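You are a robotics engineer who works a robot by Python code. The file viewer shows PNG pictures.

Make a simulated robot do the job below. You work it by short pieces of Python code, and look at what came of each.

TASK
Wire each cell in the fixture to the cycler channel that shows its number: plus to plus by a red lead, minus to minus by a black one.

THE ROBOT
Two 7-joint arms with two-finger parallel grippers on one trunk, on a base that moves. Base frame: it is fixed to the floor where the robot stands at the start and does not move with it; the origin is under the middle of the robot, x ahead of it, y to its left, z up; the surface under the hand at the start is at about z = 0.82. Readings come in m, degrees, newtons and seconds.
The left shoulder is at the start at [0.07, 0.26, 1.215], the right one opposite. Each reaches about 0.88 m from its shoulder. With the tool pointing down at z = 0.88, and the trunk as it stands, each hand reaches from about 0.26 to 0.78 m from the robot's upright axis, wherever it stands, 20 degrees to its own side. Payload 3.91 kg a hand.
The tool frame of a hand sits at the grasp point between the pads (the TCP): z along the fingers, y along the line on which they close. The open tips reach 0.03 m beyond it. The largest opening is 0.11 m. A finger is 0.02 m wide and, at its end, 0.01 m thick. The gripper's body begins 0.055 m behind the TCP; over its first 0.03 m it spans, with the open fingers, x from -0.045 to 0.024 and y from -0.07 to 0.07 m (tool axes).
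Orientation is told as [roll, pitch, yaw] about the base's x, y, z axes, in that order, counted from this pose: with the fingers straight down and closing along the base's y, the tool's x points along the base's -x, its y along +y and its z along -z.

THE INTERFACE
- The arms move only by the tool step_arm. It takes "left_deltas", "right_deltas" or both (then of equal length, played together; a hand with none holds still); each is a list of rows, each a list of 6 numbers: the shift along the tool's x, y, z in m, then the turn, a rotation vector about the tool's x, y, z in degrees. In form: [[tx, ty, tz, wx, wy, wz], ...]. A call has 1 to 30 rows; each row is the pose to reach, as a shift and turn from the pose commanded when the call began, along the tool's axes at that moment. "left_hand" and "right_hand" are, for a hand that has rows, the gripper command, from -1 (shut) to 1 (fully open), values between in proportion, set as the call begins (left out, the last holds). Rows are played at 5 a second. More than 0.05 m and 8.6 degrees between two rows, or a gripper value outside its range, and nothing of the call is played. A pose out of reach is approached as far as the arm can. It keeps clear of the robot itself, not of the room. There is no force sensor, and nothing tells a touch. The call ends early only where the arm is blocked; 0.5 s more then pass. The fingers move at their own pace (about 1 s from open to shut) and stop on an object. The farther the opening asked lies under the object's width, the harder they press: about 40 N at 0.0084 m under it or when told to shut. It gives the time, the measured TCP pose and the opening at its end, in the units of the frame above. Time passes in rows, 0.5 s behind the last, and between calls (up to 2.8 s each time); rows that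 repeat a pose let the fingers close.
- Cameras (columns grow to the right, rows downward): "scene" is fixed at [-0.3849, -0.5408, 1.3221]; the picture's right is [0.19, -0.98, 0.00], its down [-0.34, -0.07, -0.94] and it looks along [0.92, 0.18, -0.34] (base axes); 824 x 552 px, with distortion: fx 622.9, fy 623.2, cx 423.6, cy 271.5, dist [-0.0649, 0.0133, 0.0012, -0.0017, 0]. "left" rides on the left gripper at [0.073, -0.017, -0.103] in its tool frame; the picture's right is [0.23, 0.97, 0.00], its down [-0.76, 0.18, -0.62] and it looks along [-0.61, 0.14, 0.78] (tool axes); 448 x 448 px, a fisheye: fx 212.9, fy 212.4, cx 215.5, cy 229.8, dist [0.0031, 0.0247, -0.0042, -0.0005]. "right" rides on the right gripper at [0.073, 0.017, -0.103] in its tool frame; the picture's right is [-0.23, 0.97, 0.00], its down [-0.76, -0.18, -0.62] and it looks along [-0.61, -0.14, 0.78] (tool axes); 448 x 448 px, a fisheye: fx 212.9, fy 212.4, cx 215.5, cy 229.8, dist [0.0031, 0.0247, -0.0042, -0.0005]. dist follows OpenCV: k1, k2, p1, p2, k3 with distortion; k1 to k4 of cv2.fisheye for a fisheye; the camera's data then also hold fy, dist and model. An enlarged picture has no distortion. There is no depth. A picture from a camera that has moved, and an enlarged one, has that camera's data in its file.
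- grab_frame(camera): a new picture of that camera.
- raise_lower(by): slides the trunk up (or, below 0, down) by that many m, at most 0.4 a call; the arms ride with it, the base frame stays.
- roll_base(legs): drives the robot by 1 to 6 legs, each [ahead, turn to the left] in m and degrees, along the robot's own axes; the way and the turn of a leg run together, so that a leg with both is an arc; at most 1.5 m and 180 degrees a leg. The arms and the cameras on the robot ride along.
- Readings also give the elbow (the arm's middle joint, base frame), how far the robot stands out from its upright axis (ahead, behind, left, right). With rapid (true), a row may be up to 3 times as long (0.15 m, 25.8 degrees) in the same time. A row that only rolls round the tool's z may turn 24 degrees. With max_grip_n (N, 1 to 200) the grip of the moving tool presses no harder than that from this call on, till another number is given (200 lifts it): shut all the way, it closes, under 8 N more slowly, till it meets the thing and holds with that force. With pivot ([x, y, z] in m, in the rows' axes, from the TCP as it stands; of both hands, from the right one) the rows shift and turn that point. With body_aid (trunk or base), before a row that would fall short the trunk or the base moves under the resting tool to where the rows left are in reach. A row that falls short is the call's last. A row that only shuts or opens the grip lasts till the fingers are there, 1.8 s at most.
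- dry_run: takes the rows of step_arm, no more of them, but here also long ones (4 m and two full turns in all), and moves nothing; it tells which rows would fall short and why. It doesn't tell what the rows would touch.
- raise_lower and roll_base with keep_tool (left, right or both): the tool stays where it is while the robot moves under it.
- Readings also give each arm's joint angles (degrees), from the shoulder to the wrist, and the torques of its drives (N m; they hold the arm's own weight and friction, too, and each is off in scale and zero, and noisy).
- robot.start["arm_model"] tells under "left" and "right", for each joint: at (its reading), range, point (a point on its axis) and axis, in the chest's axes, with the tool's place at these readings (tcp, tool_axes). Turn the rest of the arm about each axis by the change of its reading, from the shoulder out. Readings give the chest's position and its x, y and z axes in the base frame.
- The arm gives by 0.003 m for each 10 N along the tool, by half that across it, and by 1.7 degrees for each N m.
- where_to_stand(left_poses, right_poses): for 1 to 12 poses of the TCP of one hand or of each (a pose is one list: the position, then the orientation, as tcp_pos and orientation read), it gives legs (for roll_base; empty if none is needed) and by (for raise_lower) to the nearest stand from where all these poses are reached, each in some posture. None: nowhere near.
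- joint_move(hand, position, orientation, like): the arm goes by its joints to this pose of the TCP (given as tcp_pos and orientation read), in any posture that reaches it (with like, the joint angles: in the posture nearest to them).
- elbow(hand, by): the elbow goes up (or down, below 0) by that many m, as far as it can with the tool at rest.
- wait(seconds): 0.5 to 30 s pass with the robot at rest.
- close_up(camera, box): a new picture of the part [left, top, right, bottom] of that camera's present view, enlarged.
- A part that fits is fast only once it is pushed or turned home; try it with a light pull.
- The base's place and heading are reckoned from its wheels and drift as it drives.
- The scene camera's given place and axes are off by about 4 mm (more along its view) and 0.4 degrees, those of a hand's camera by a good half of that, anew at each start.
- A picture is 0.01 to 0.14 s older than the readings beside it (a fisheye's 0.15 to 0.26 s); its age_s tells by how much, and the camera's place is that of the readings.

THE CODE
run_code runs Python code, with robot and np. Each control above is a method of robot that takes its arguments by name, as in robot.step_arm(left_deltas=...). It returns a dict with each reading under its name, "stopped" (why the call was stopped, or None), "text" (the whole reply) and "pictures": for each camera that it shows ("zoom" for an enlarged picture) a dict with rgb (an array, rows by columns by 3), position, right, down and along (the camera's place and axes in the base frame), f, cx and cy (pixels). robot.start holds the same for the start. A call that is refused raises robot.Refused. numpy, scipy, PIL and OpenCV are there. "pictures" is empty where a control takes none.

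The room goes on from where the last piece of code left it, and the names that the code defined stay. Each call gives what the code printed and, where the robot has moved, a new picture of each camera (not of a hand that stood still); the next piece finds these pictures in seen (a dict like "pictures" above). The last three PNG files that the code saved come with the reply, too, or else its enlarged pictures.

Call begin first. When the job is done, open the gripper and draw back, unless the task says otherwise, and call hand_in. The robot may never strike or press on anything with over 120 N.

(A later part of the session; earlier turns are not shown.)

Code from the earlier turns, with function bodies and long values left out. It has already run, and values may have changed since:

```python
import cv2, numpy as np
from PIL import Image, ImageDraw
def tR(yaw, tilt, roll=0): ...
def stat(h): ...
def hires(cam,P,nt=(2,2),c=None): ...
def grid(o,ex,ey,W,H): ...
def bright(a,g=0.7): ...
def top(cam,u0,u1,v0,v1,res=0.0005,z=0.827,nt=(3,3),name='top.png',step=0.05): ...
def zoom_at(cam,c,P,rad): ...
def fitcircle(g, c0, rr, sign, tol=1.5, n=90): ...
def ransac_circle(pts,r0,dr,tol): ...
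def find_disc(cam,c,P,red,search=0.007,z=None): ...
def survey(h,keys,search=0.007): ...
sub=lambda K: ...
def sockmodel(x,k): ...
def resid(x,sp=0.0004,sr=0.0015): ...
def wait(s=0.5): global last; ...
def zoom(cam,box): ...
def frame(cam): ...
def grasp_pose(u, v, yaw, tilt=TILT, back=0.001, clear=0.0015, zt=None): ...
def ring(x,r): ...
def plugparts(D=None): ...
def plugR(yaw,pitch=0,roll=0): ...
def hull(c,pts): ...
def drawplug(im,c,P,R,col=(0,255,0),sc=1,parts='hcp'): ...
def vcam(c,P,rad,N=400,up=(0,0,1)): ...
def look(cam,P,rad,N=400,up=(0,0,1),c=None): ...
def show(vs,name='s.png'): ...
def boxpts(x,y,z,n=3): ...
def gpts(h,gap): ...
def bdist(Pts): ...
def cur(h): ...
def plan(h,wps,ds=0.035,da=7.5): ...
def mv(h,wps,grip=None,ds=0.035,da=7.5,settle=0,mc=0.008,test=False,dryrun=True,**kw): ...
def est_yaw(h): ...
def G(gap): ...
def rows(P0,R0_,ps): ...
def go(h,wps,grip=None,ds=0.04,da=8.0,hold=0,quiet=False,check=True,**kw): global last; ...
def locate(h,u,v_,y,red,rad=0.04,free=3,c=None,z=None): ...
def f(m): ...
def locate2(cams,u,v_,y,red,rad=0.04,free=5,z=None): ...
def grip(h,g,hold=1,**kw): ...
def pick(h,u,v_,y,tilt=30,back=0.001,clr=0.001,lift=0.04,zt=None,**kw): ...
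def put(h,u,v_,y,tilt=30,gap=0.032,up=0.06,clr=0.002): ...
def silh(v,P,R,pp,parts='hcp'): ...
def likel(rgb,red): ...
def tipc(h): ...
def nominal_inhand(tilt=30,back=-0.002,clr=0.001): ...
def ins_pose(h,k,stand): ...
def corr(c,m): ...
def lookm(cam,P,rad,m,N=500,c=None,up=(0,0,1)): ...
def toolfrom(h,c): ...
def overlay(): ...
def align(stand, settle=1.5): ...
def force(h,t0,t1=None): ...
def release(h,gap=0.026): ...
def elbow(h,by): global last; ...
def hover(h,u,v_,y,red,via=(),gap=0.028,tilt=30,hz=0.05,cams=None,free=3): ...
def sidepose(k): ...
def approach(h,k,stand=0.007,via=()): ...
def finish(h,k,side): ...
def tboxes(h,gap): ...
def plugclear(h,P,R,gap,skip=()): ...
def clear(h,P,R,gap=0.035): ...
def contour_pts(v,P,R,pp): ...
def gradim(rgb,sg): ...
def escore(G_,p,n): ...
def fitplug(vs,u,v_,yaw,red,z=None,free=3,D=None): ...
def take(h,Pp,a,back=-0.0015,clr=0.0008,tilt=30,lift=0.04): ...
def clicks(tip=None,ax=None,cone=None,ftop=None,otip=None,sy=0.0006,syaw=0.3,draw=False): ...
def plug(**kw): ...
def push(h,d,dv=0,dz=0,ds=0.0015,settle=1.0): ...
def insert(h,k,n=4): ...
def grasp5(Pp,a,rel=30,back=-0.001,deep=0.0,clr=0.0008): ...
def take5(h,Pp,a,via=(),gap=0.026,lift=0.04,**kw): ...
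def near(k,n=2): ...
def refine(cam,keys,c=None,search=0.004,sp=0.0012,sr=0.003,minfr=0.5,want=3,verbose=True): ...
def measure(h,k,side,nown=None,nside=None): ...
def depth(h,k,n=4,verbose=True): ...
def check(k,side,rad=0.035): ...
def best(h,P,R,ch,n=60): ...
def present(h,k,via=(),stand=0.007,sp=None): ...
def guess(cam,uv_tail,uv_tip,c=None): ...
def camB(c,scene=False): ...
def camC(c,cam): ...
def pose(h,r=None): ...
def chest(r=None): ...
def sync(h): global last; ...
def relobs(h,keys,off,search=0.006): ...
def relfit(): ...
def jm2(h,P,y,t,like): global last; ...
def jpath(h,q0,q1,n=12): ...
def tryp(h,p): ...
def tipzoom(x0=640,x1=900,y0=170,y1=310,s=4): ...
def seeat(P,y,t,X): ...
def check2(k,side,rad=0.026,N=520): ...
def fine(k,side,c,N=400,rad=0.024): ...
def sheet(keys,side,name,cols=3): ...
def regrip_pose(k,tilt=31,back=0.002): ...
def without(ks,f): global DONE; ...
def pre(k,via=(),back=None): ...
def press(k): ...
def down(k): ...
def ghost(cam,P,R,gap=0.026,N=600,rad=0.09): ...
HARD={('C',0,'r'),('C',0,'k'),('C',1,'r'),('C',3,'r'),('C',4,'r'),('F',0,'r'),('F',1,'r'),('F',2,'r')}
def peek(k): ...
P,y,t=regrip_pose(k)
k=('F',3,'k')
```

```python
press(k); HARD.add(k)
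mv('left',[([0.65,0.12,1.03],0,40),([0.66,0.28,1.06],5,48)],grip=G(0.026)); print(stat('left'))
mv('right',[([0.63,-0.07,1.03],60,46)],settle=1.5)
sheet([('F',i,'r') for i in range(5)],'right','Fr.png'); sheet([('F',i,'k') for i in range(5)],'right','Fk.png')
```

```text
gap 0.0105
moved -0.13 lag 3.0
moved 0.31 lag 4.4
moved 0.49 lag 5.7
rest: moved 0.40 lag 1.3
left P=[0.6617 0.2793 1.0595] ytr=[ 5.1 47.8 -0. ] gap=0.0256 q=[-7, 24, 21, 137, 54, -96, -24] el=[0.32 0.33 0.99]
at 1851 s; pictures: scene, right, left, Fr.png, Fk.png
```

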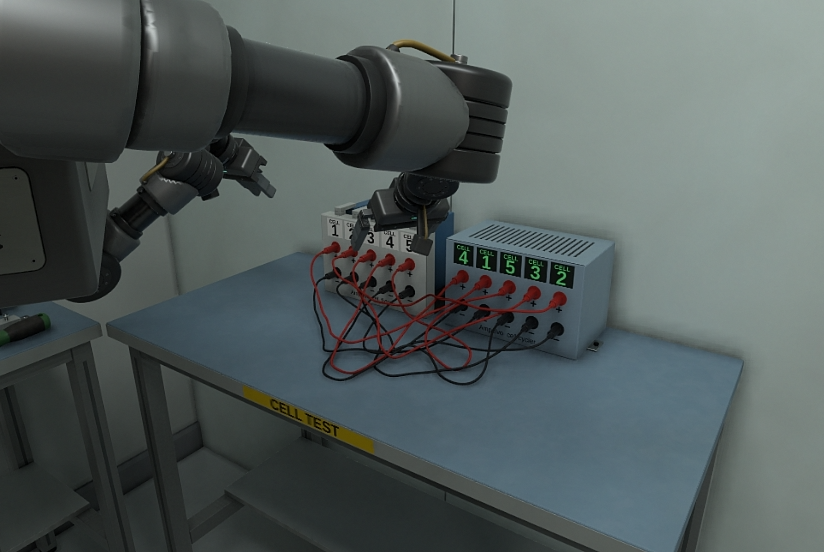

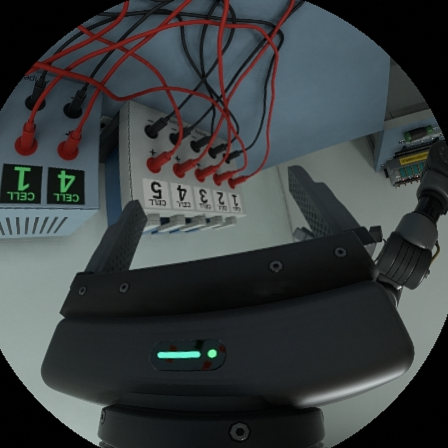

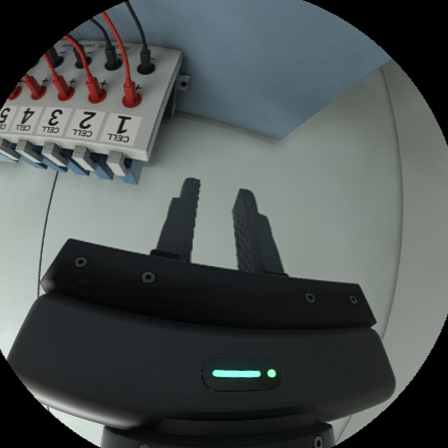

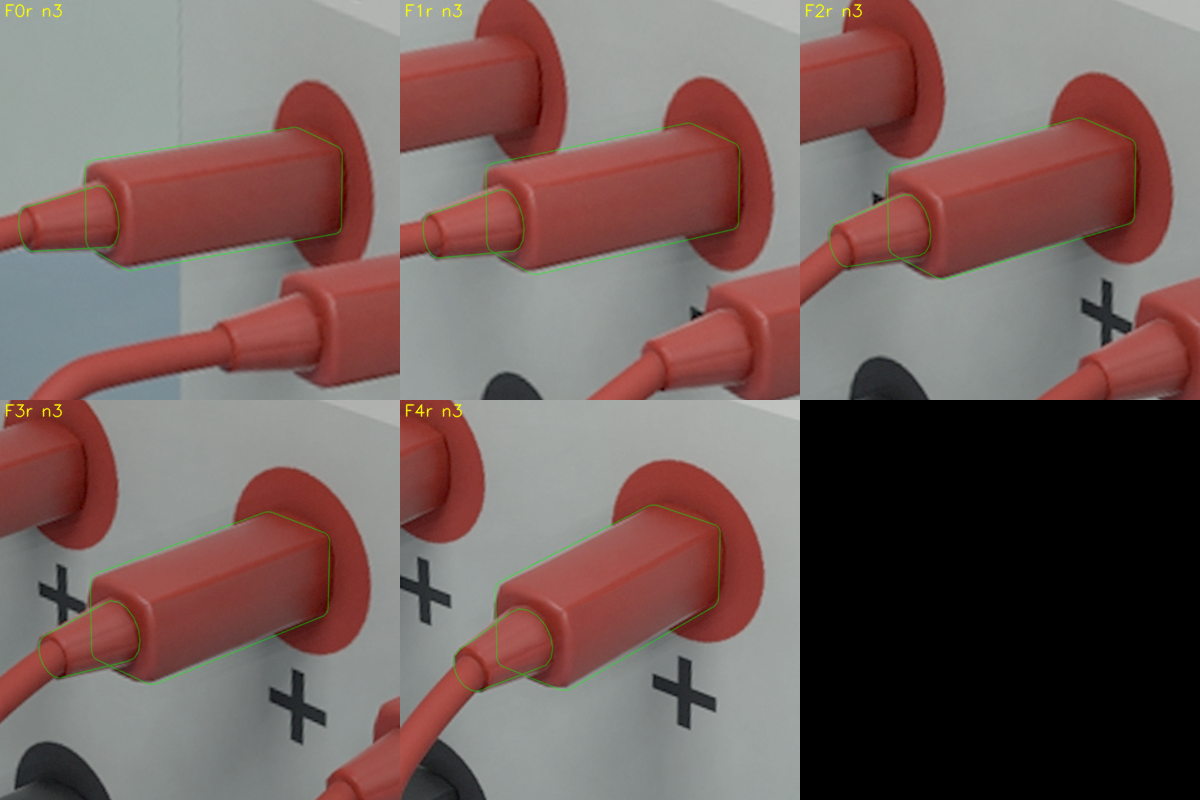

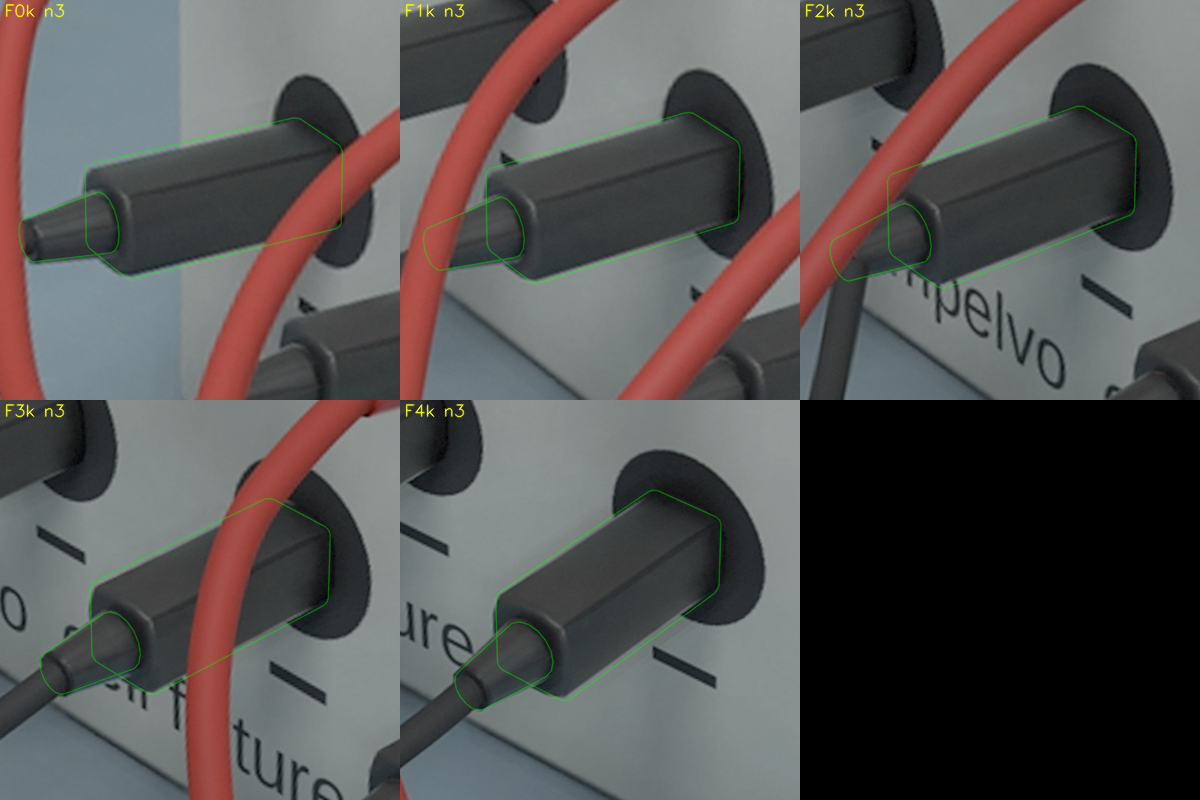

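```python
mv('right',[([0.60,-0.28,1.05],58,36),([0.61,-0.41,1.01],58,32)],settle=1.5)
sheet([('C',i,'r') for i in range(5)]+[('C',i,'k') for i in range(5)],'right','C.png',cols=4)
mv('right',[([0.58,-0.30,1.10],30,25),([0.66,-0.09,1.07],8,22)],settle=1.5); print(stat('right'))
top('right',0.46,0.90,-0.40,0.28,res=0.0005,z=0.85,nt=(4,4));
```

```text
DRY 12 right hand would fall short: row 11, 12 (row 11: joint 2 at its end (1 is at the shoulder); short by 0.009 m and 1.0 degrees; no clear posture reaches the last pose from here; it does with the tool turned by [7.0, -13.0, 4.0] degrees about the base axes; with body_aid the robot looks for a place from which the rows are in reach)
Traceback (most recent call last):
  File "code228", line 3, in <module>
    mv('right',[([0.58,-0.30,1.10],30,25),([0.66,-0.09,1.07],8,22)],settle=1.5); print(stat('right'))
    ~~^^^^^^^^^^^^^^^^^^^^^^^^^^^^^^^^^^^^^^^^^^^^^^^^^^^^^^^^^^^^^^^^^^^^^^^^^
  File "code24", line 39, in mv
    if not t.startswith('every'): print('DRY',len(sub_),t); raise Stop()
                                                            ^^^^^^^^^^^^
Stop
at 1855 s; pictures: scene, right, C.png
```

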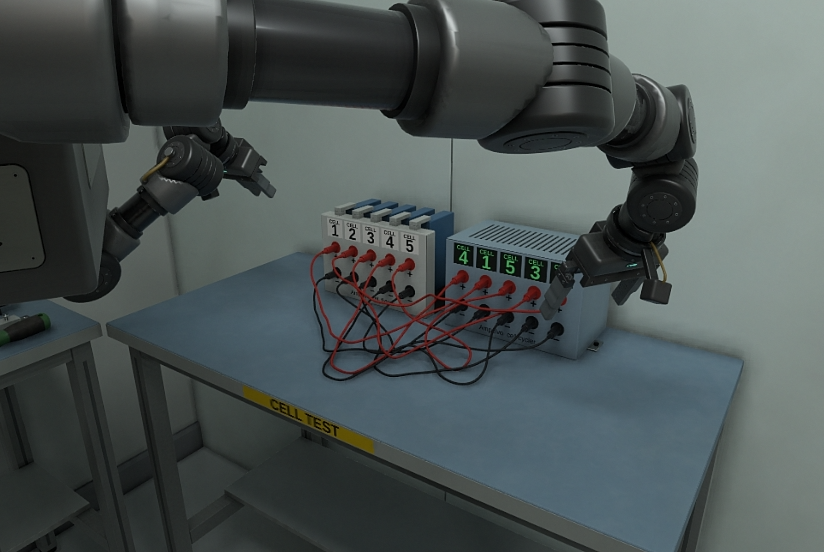

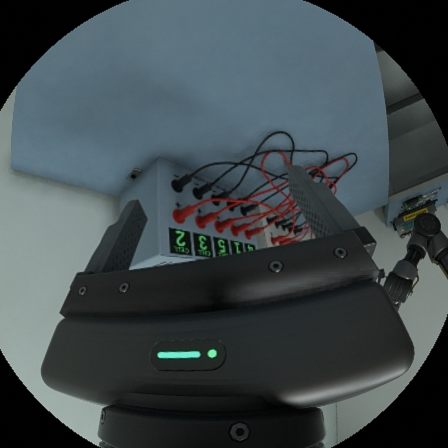

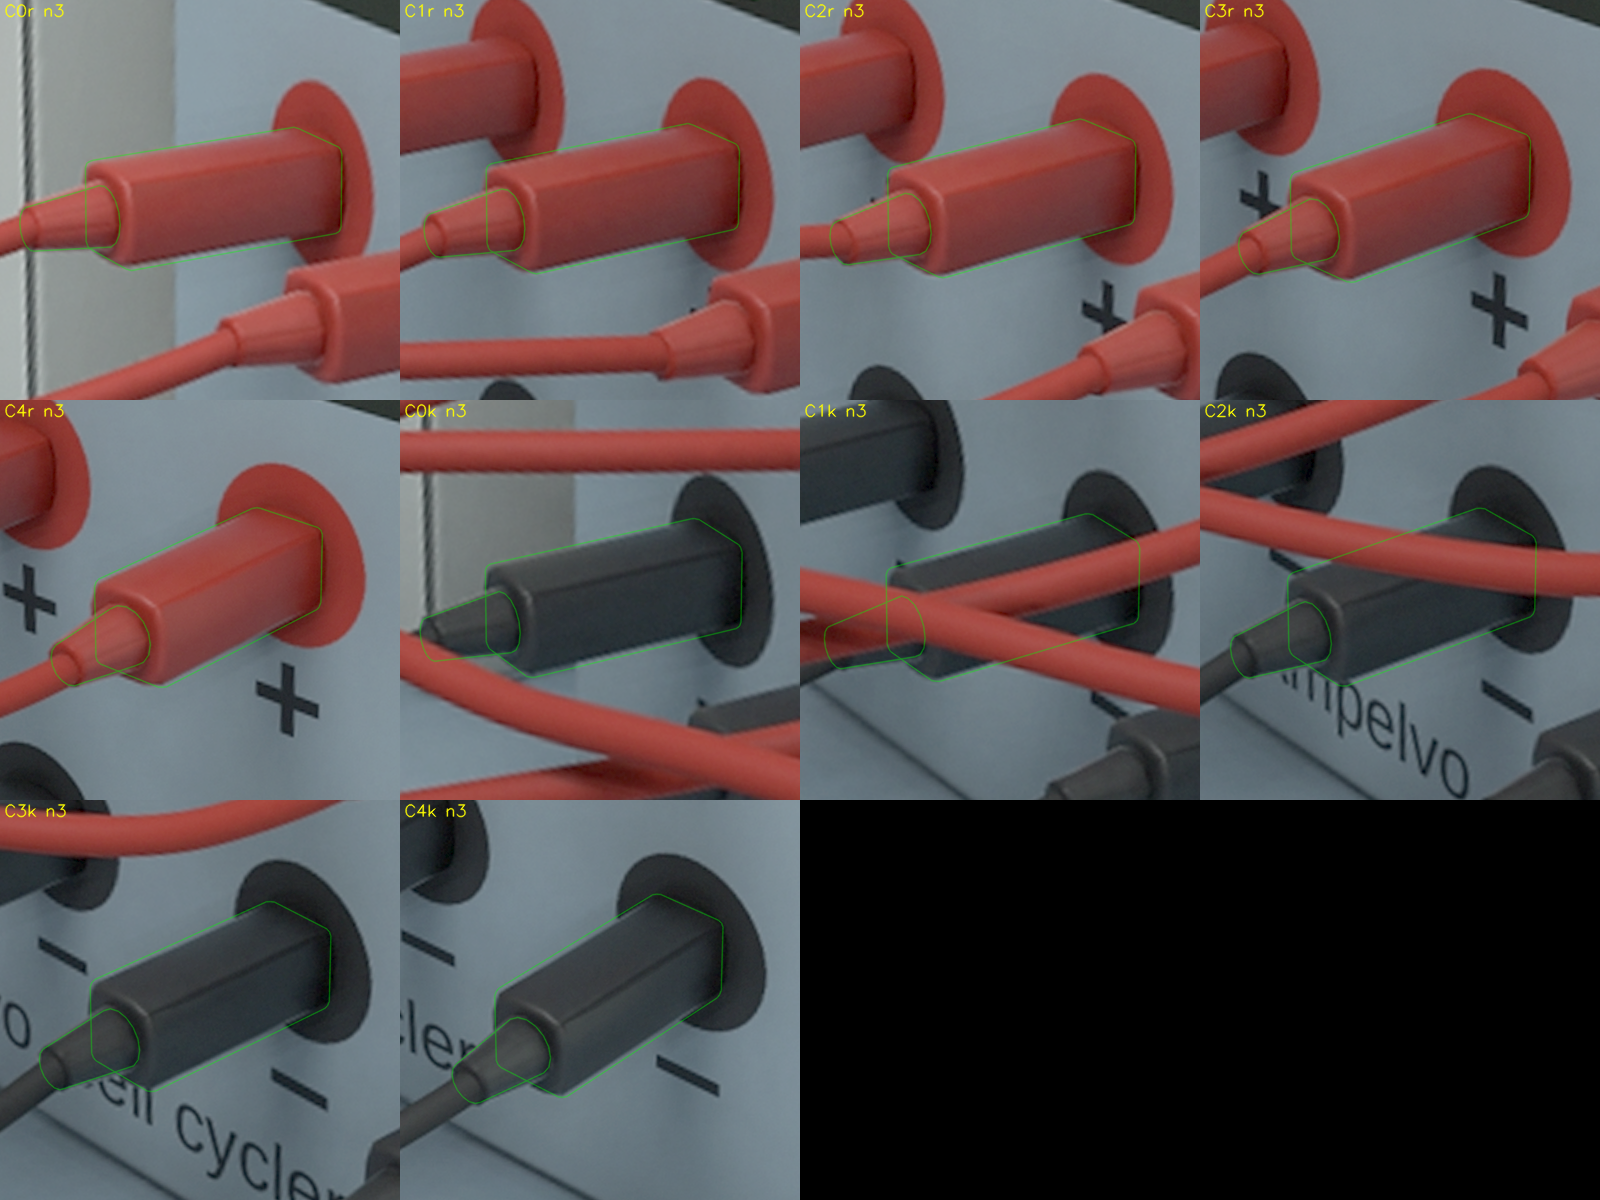

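```python
for w in [([0.68,-0.08,1.08],8,38),([0.66,-0.10,1.08],12,35),([0.63,-0.12,1.08],15,32)]:
    if tryp('right',[([0.58,-0.30,1.10],30,28),w]): mv('right',[([0.58,-0.30,1.10],30,28),w],settle=1.5); break
print(stat('right'))
top('right',0.46,0.90,-0.42,0.30,res=0.0005,z=0.85,nt=(4,4))
show([bright(look('scene',[0.68,-0.08,0.90],0.27,N=1200)['rgb'])],'sc.png')
```

```text
DRY 12 right hand would fall short: row 12 (row 12: joint 2 at its end (1 is at the shoulder); short by 0.005 m and 0.0 degrees; no clear posture reaches the last pose from here; it does with the tool turned by [12.0, -3.0, 9.0] degrees about the base axes; with body_aid the robot looks for a place from which the rows are in reach)
ok [0.1258 0.0925 0.1759]
right P=[ 0.6609 -0.0967  1.0817] ytr=[12.  35.1 -0.2] gap=0.1098 q=[87, -21, -90, 58, -59, -22, 118] el=[ 0.35 -0.3   1.31]
at 1861 s; pictures: scene, right, top.png, sc.png
```

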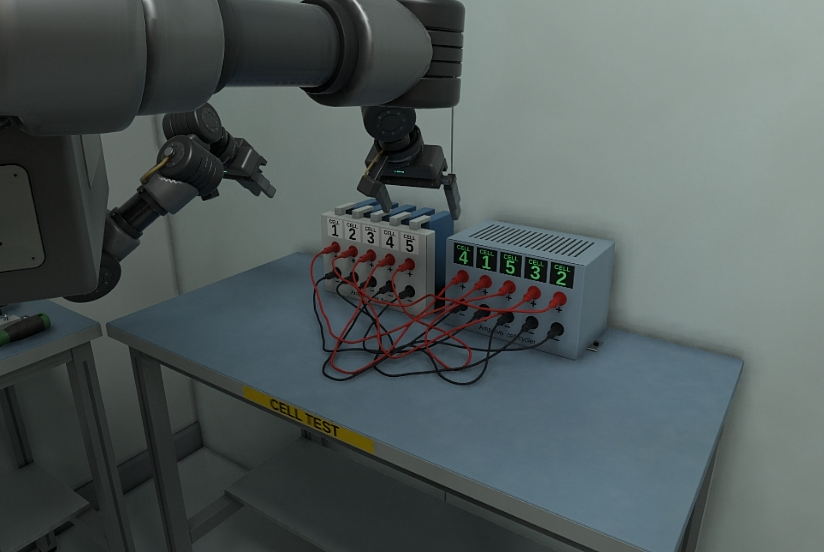

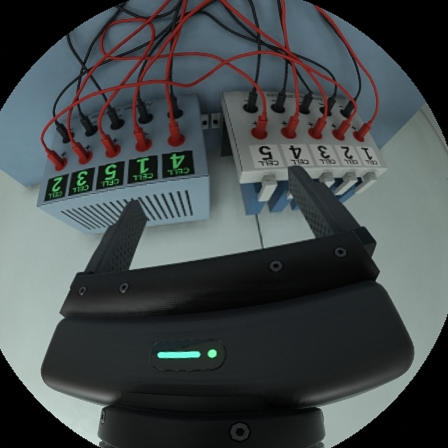

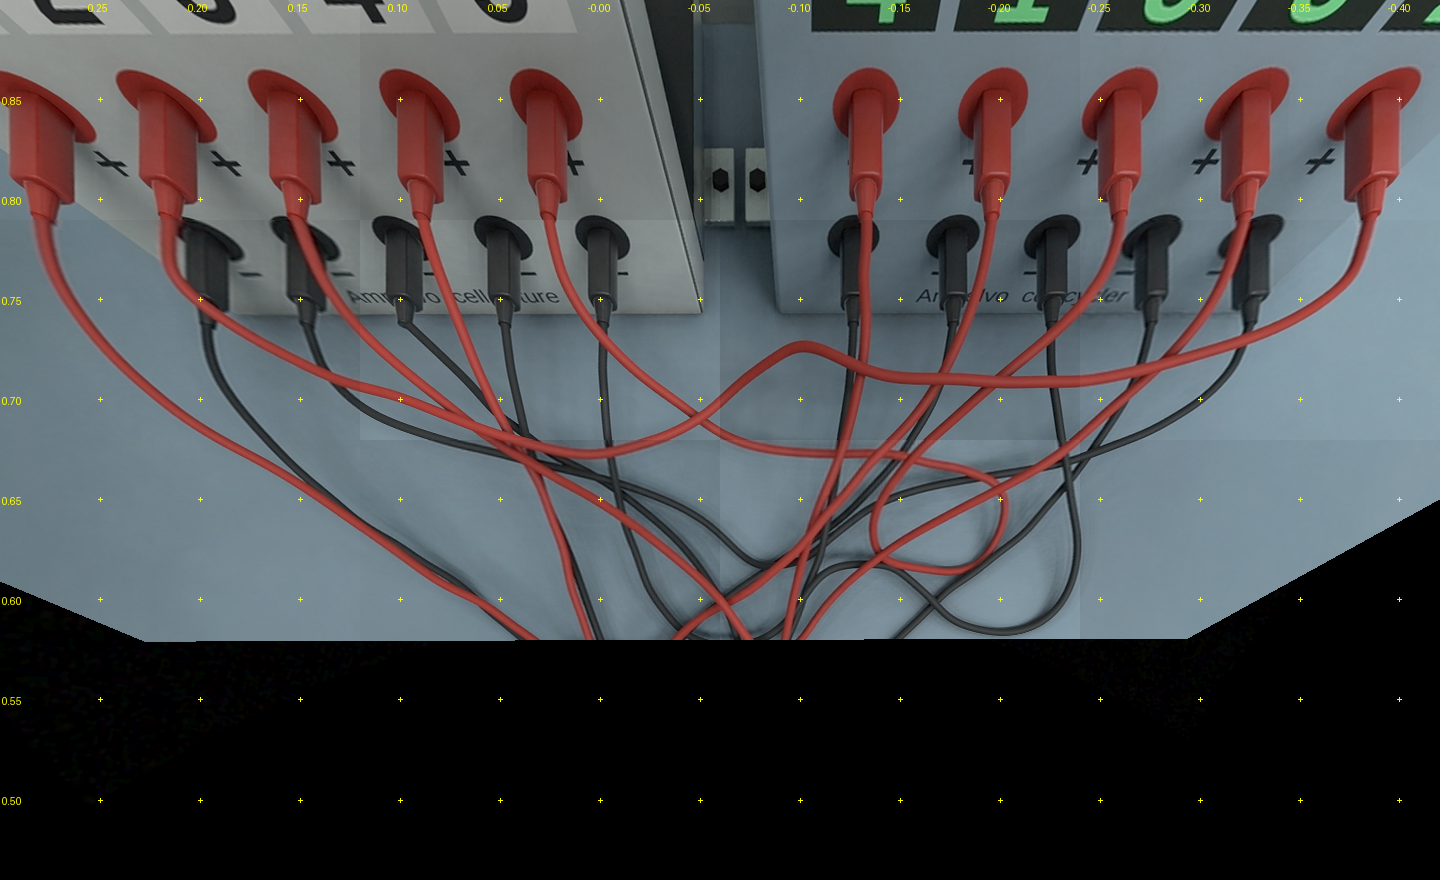

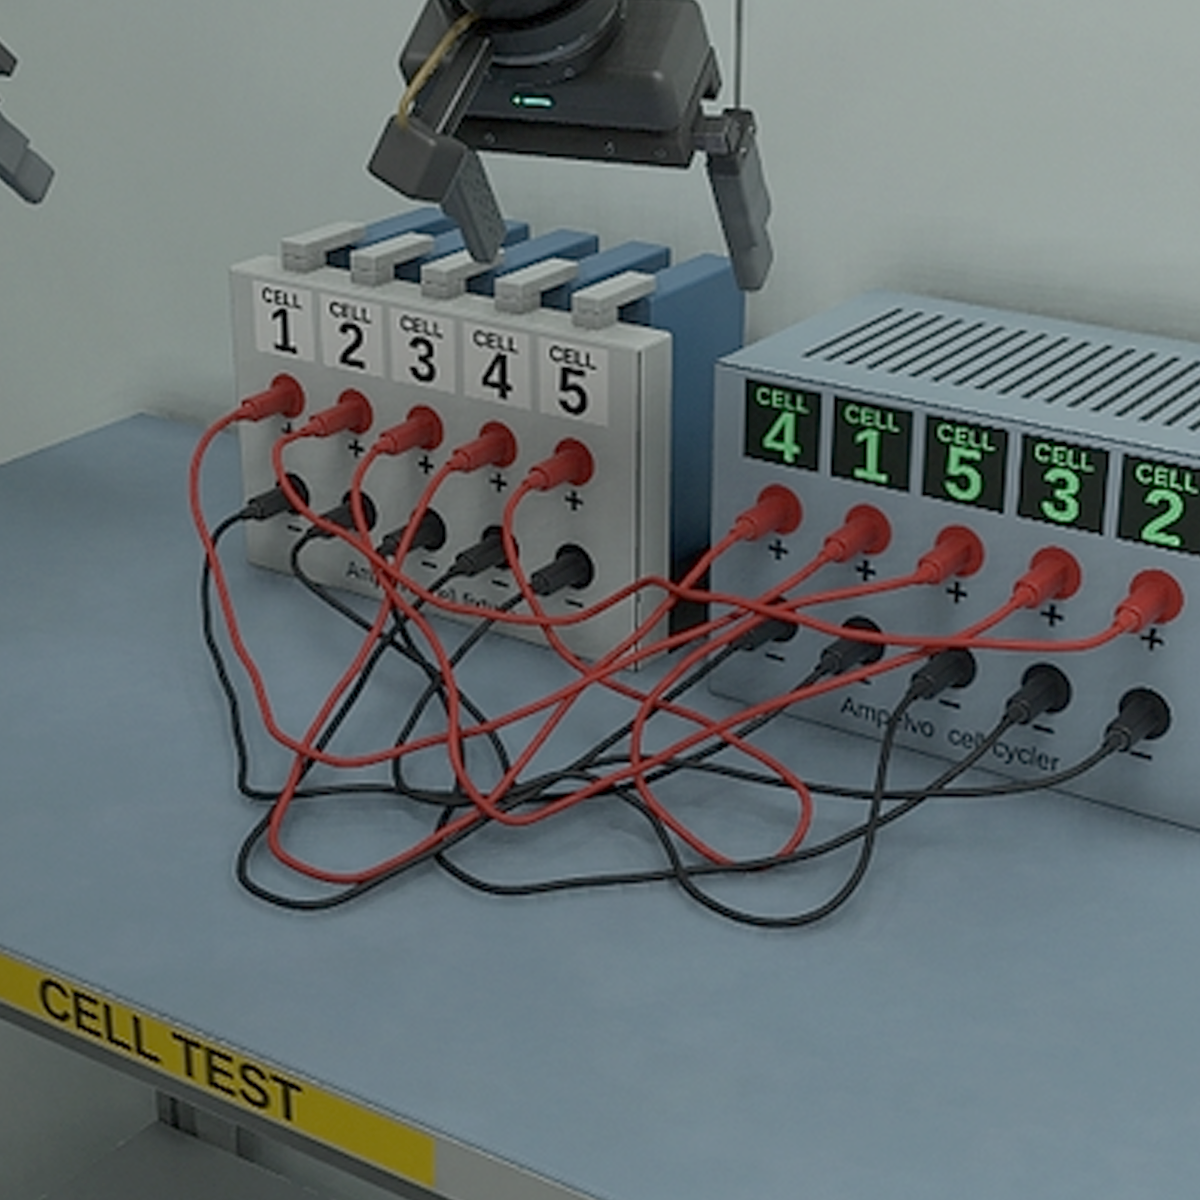

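```python
mv('right',[([0.55,-0.30,1.13],15,25),([0.36,-0.55,1.15],5,15)],grip=1)
for w in [([0.62,0.36,1.12],15,62),([0.65,0.36,1.12],12,60),([0.66,0.33,1.10],8,55)]:
    if tryp('left',[w]): mv('left',[w],grip=1); break
grip('left',1,hold=2); wait(5)
print(stat('left')); print(stat('right'))
c=frame('scene'); ims=[fine(k,'scene',c,N=300,rad=0.028) for k in [(p_,i,cl) for p_ in 'FC' for cl in 'rk' for i in range(5)]]
Image.fromarray(np.vstack([np.hstack(ims[i:i+5]) for i in range(0,20,5)])).save('all.png')
```

```text
DRY 4 left hand would fall short: row 4 (row 4: joint 4 at its end (1 is at the shoulder); short by 0.016 m and 2.0 degrees; the last pose is in reach with the trunk moved by 0.05 m; with body_aid the robot looks for a place from which the rows are in reach)
ok [0.1698 0.1184 0.2324]
left P=[0.6509 0.3591 1.1195] ytr=[11.9 60.   0. ] gap=0.1096 q=[-5, 24, 34, 141, 69, -95, -45] el=[0.33 0.33 0.99]
right P=[ 0.3622 -0.5511  1.1507] ytr=[ 4.8 15.  -0.1] gap=0.1098 q=[111, 47, -108, 106, -70, 8, 113] el=[ 0.06 -0.62  1.42]
at 1872 s; pictures: scene, right, left, all.png
```

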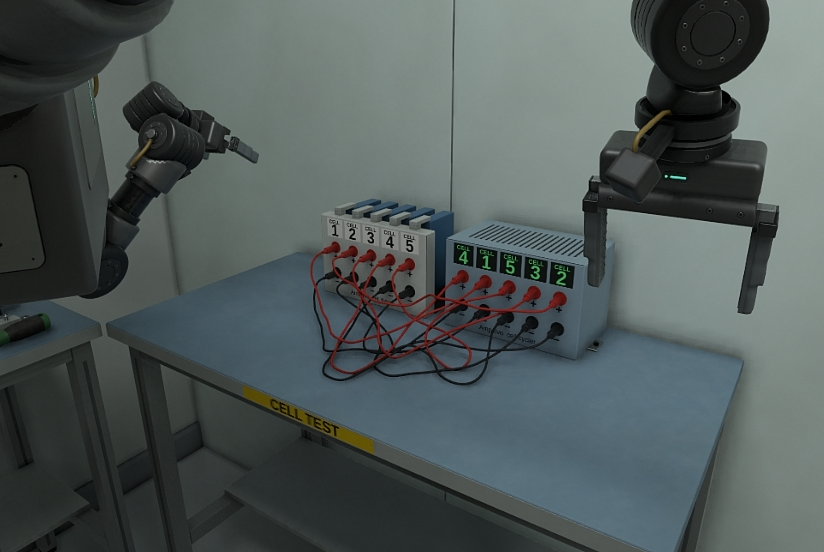

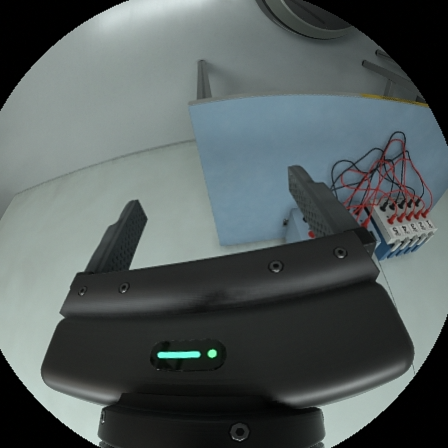

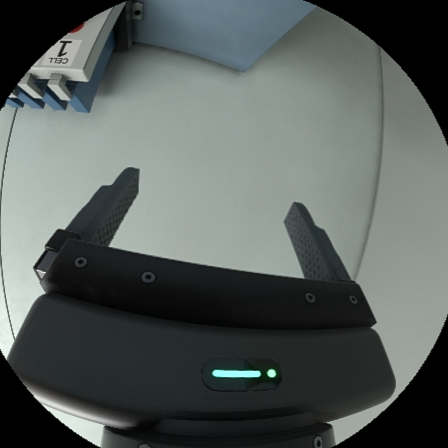

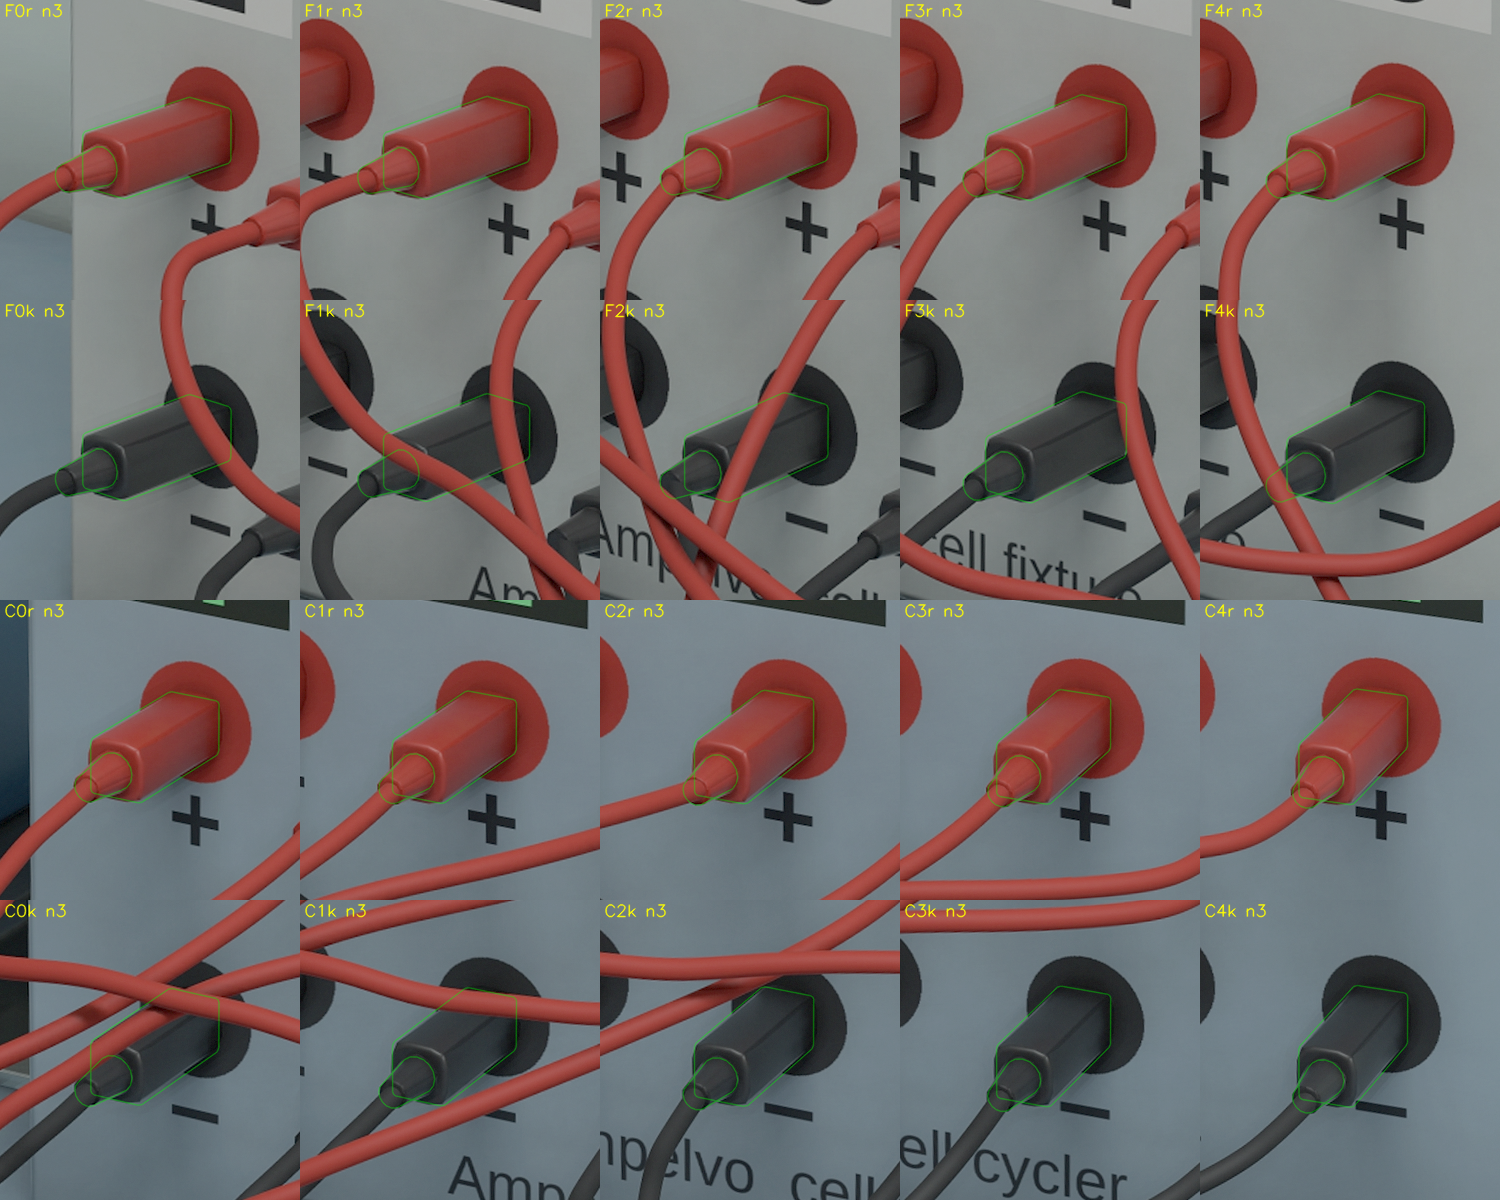

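Request:
hand_in()

```text
Handed in.
```

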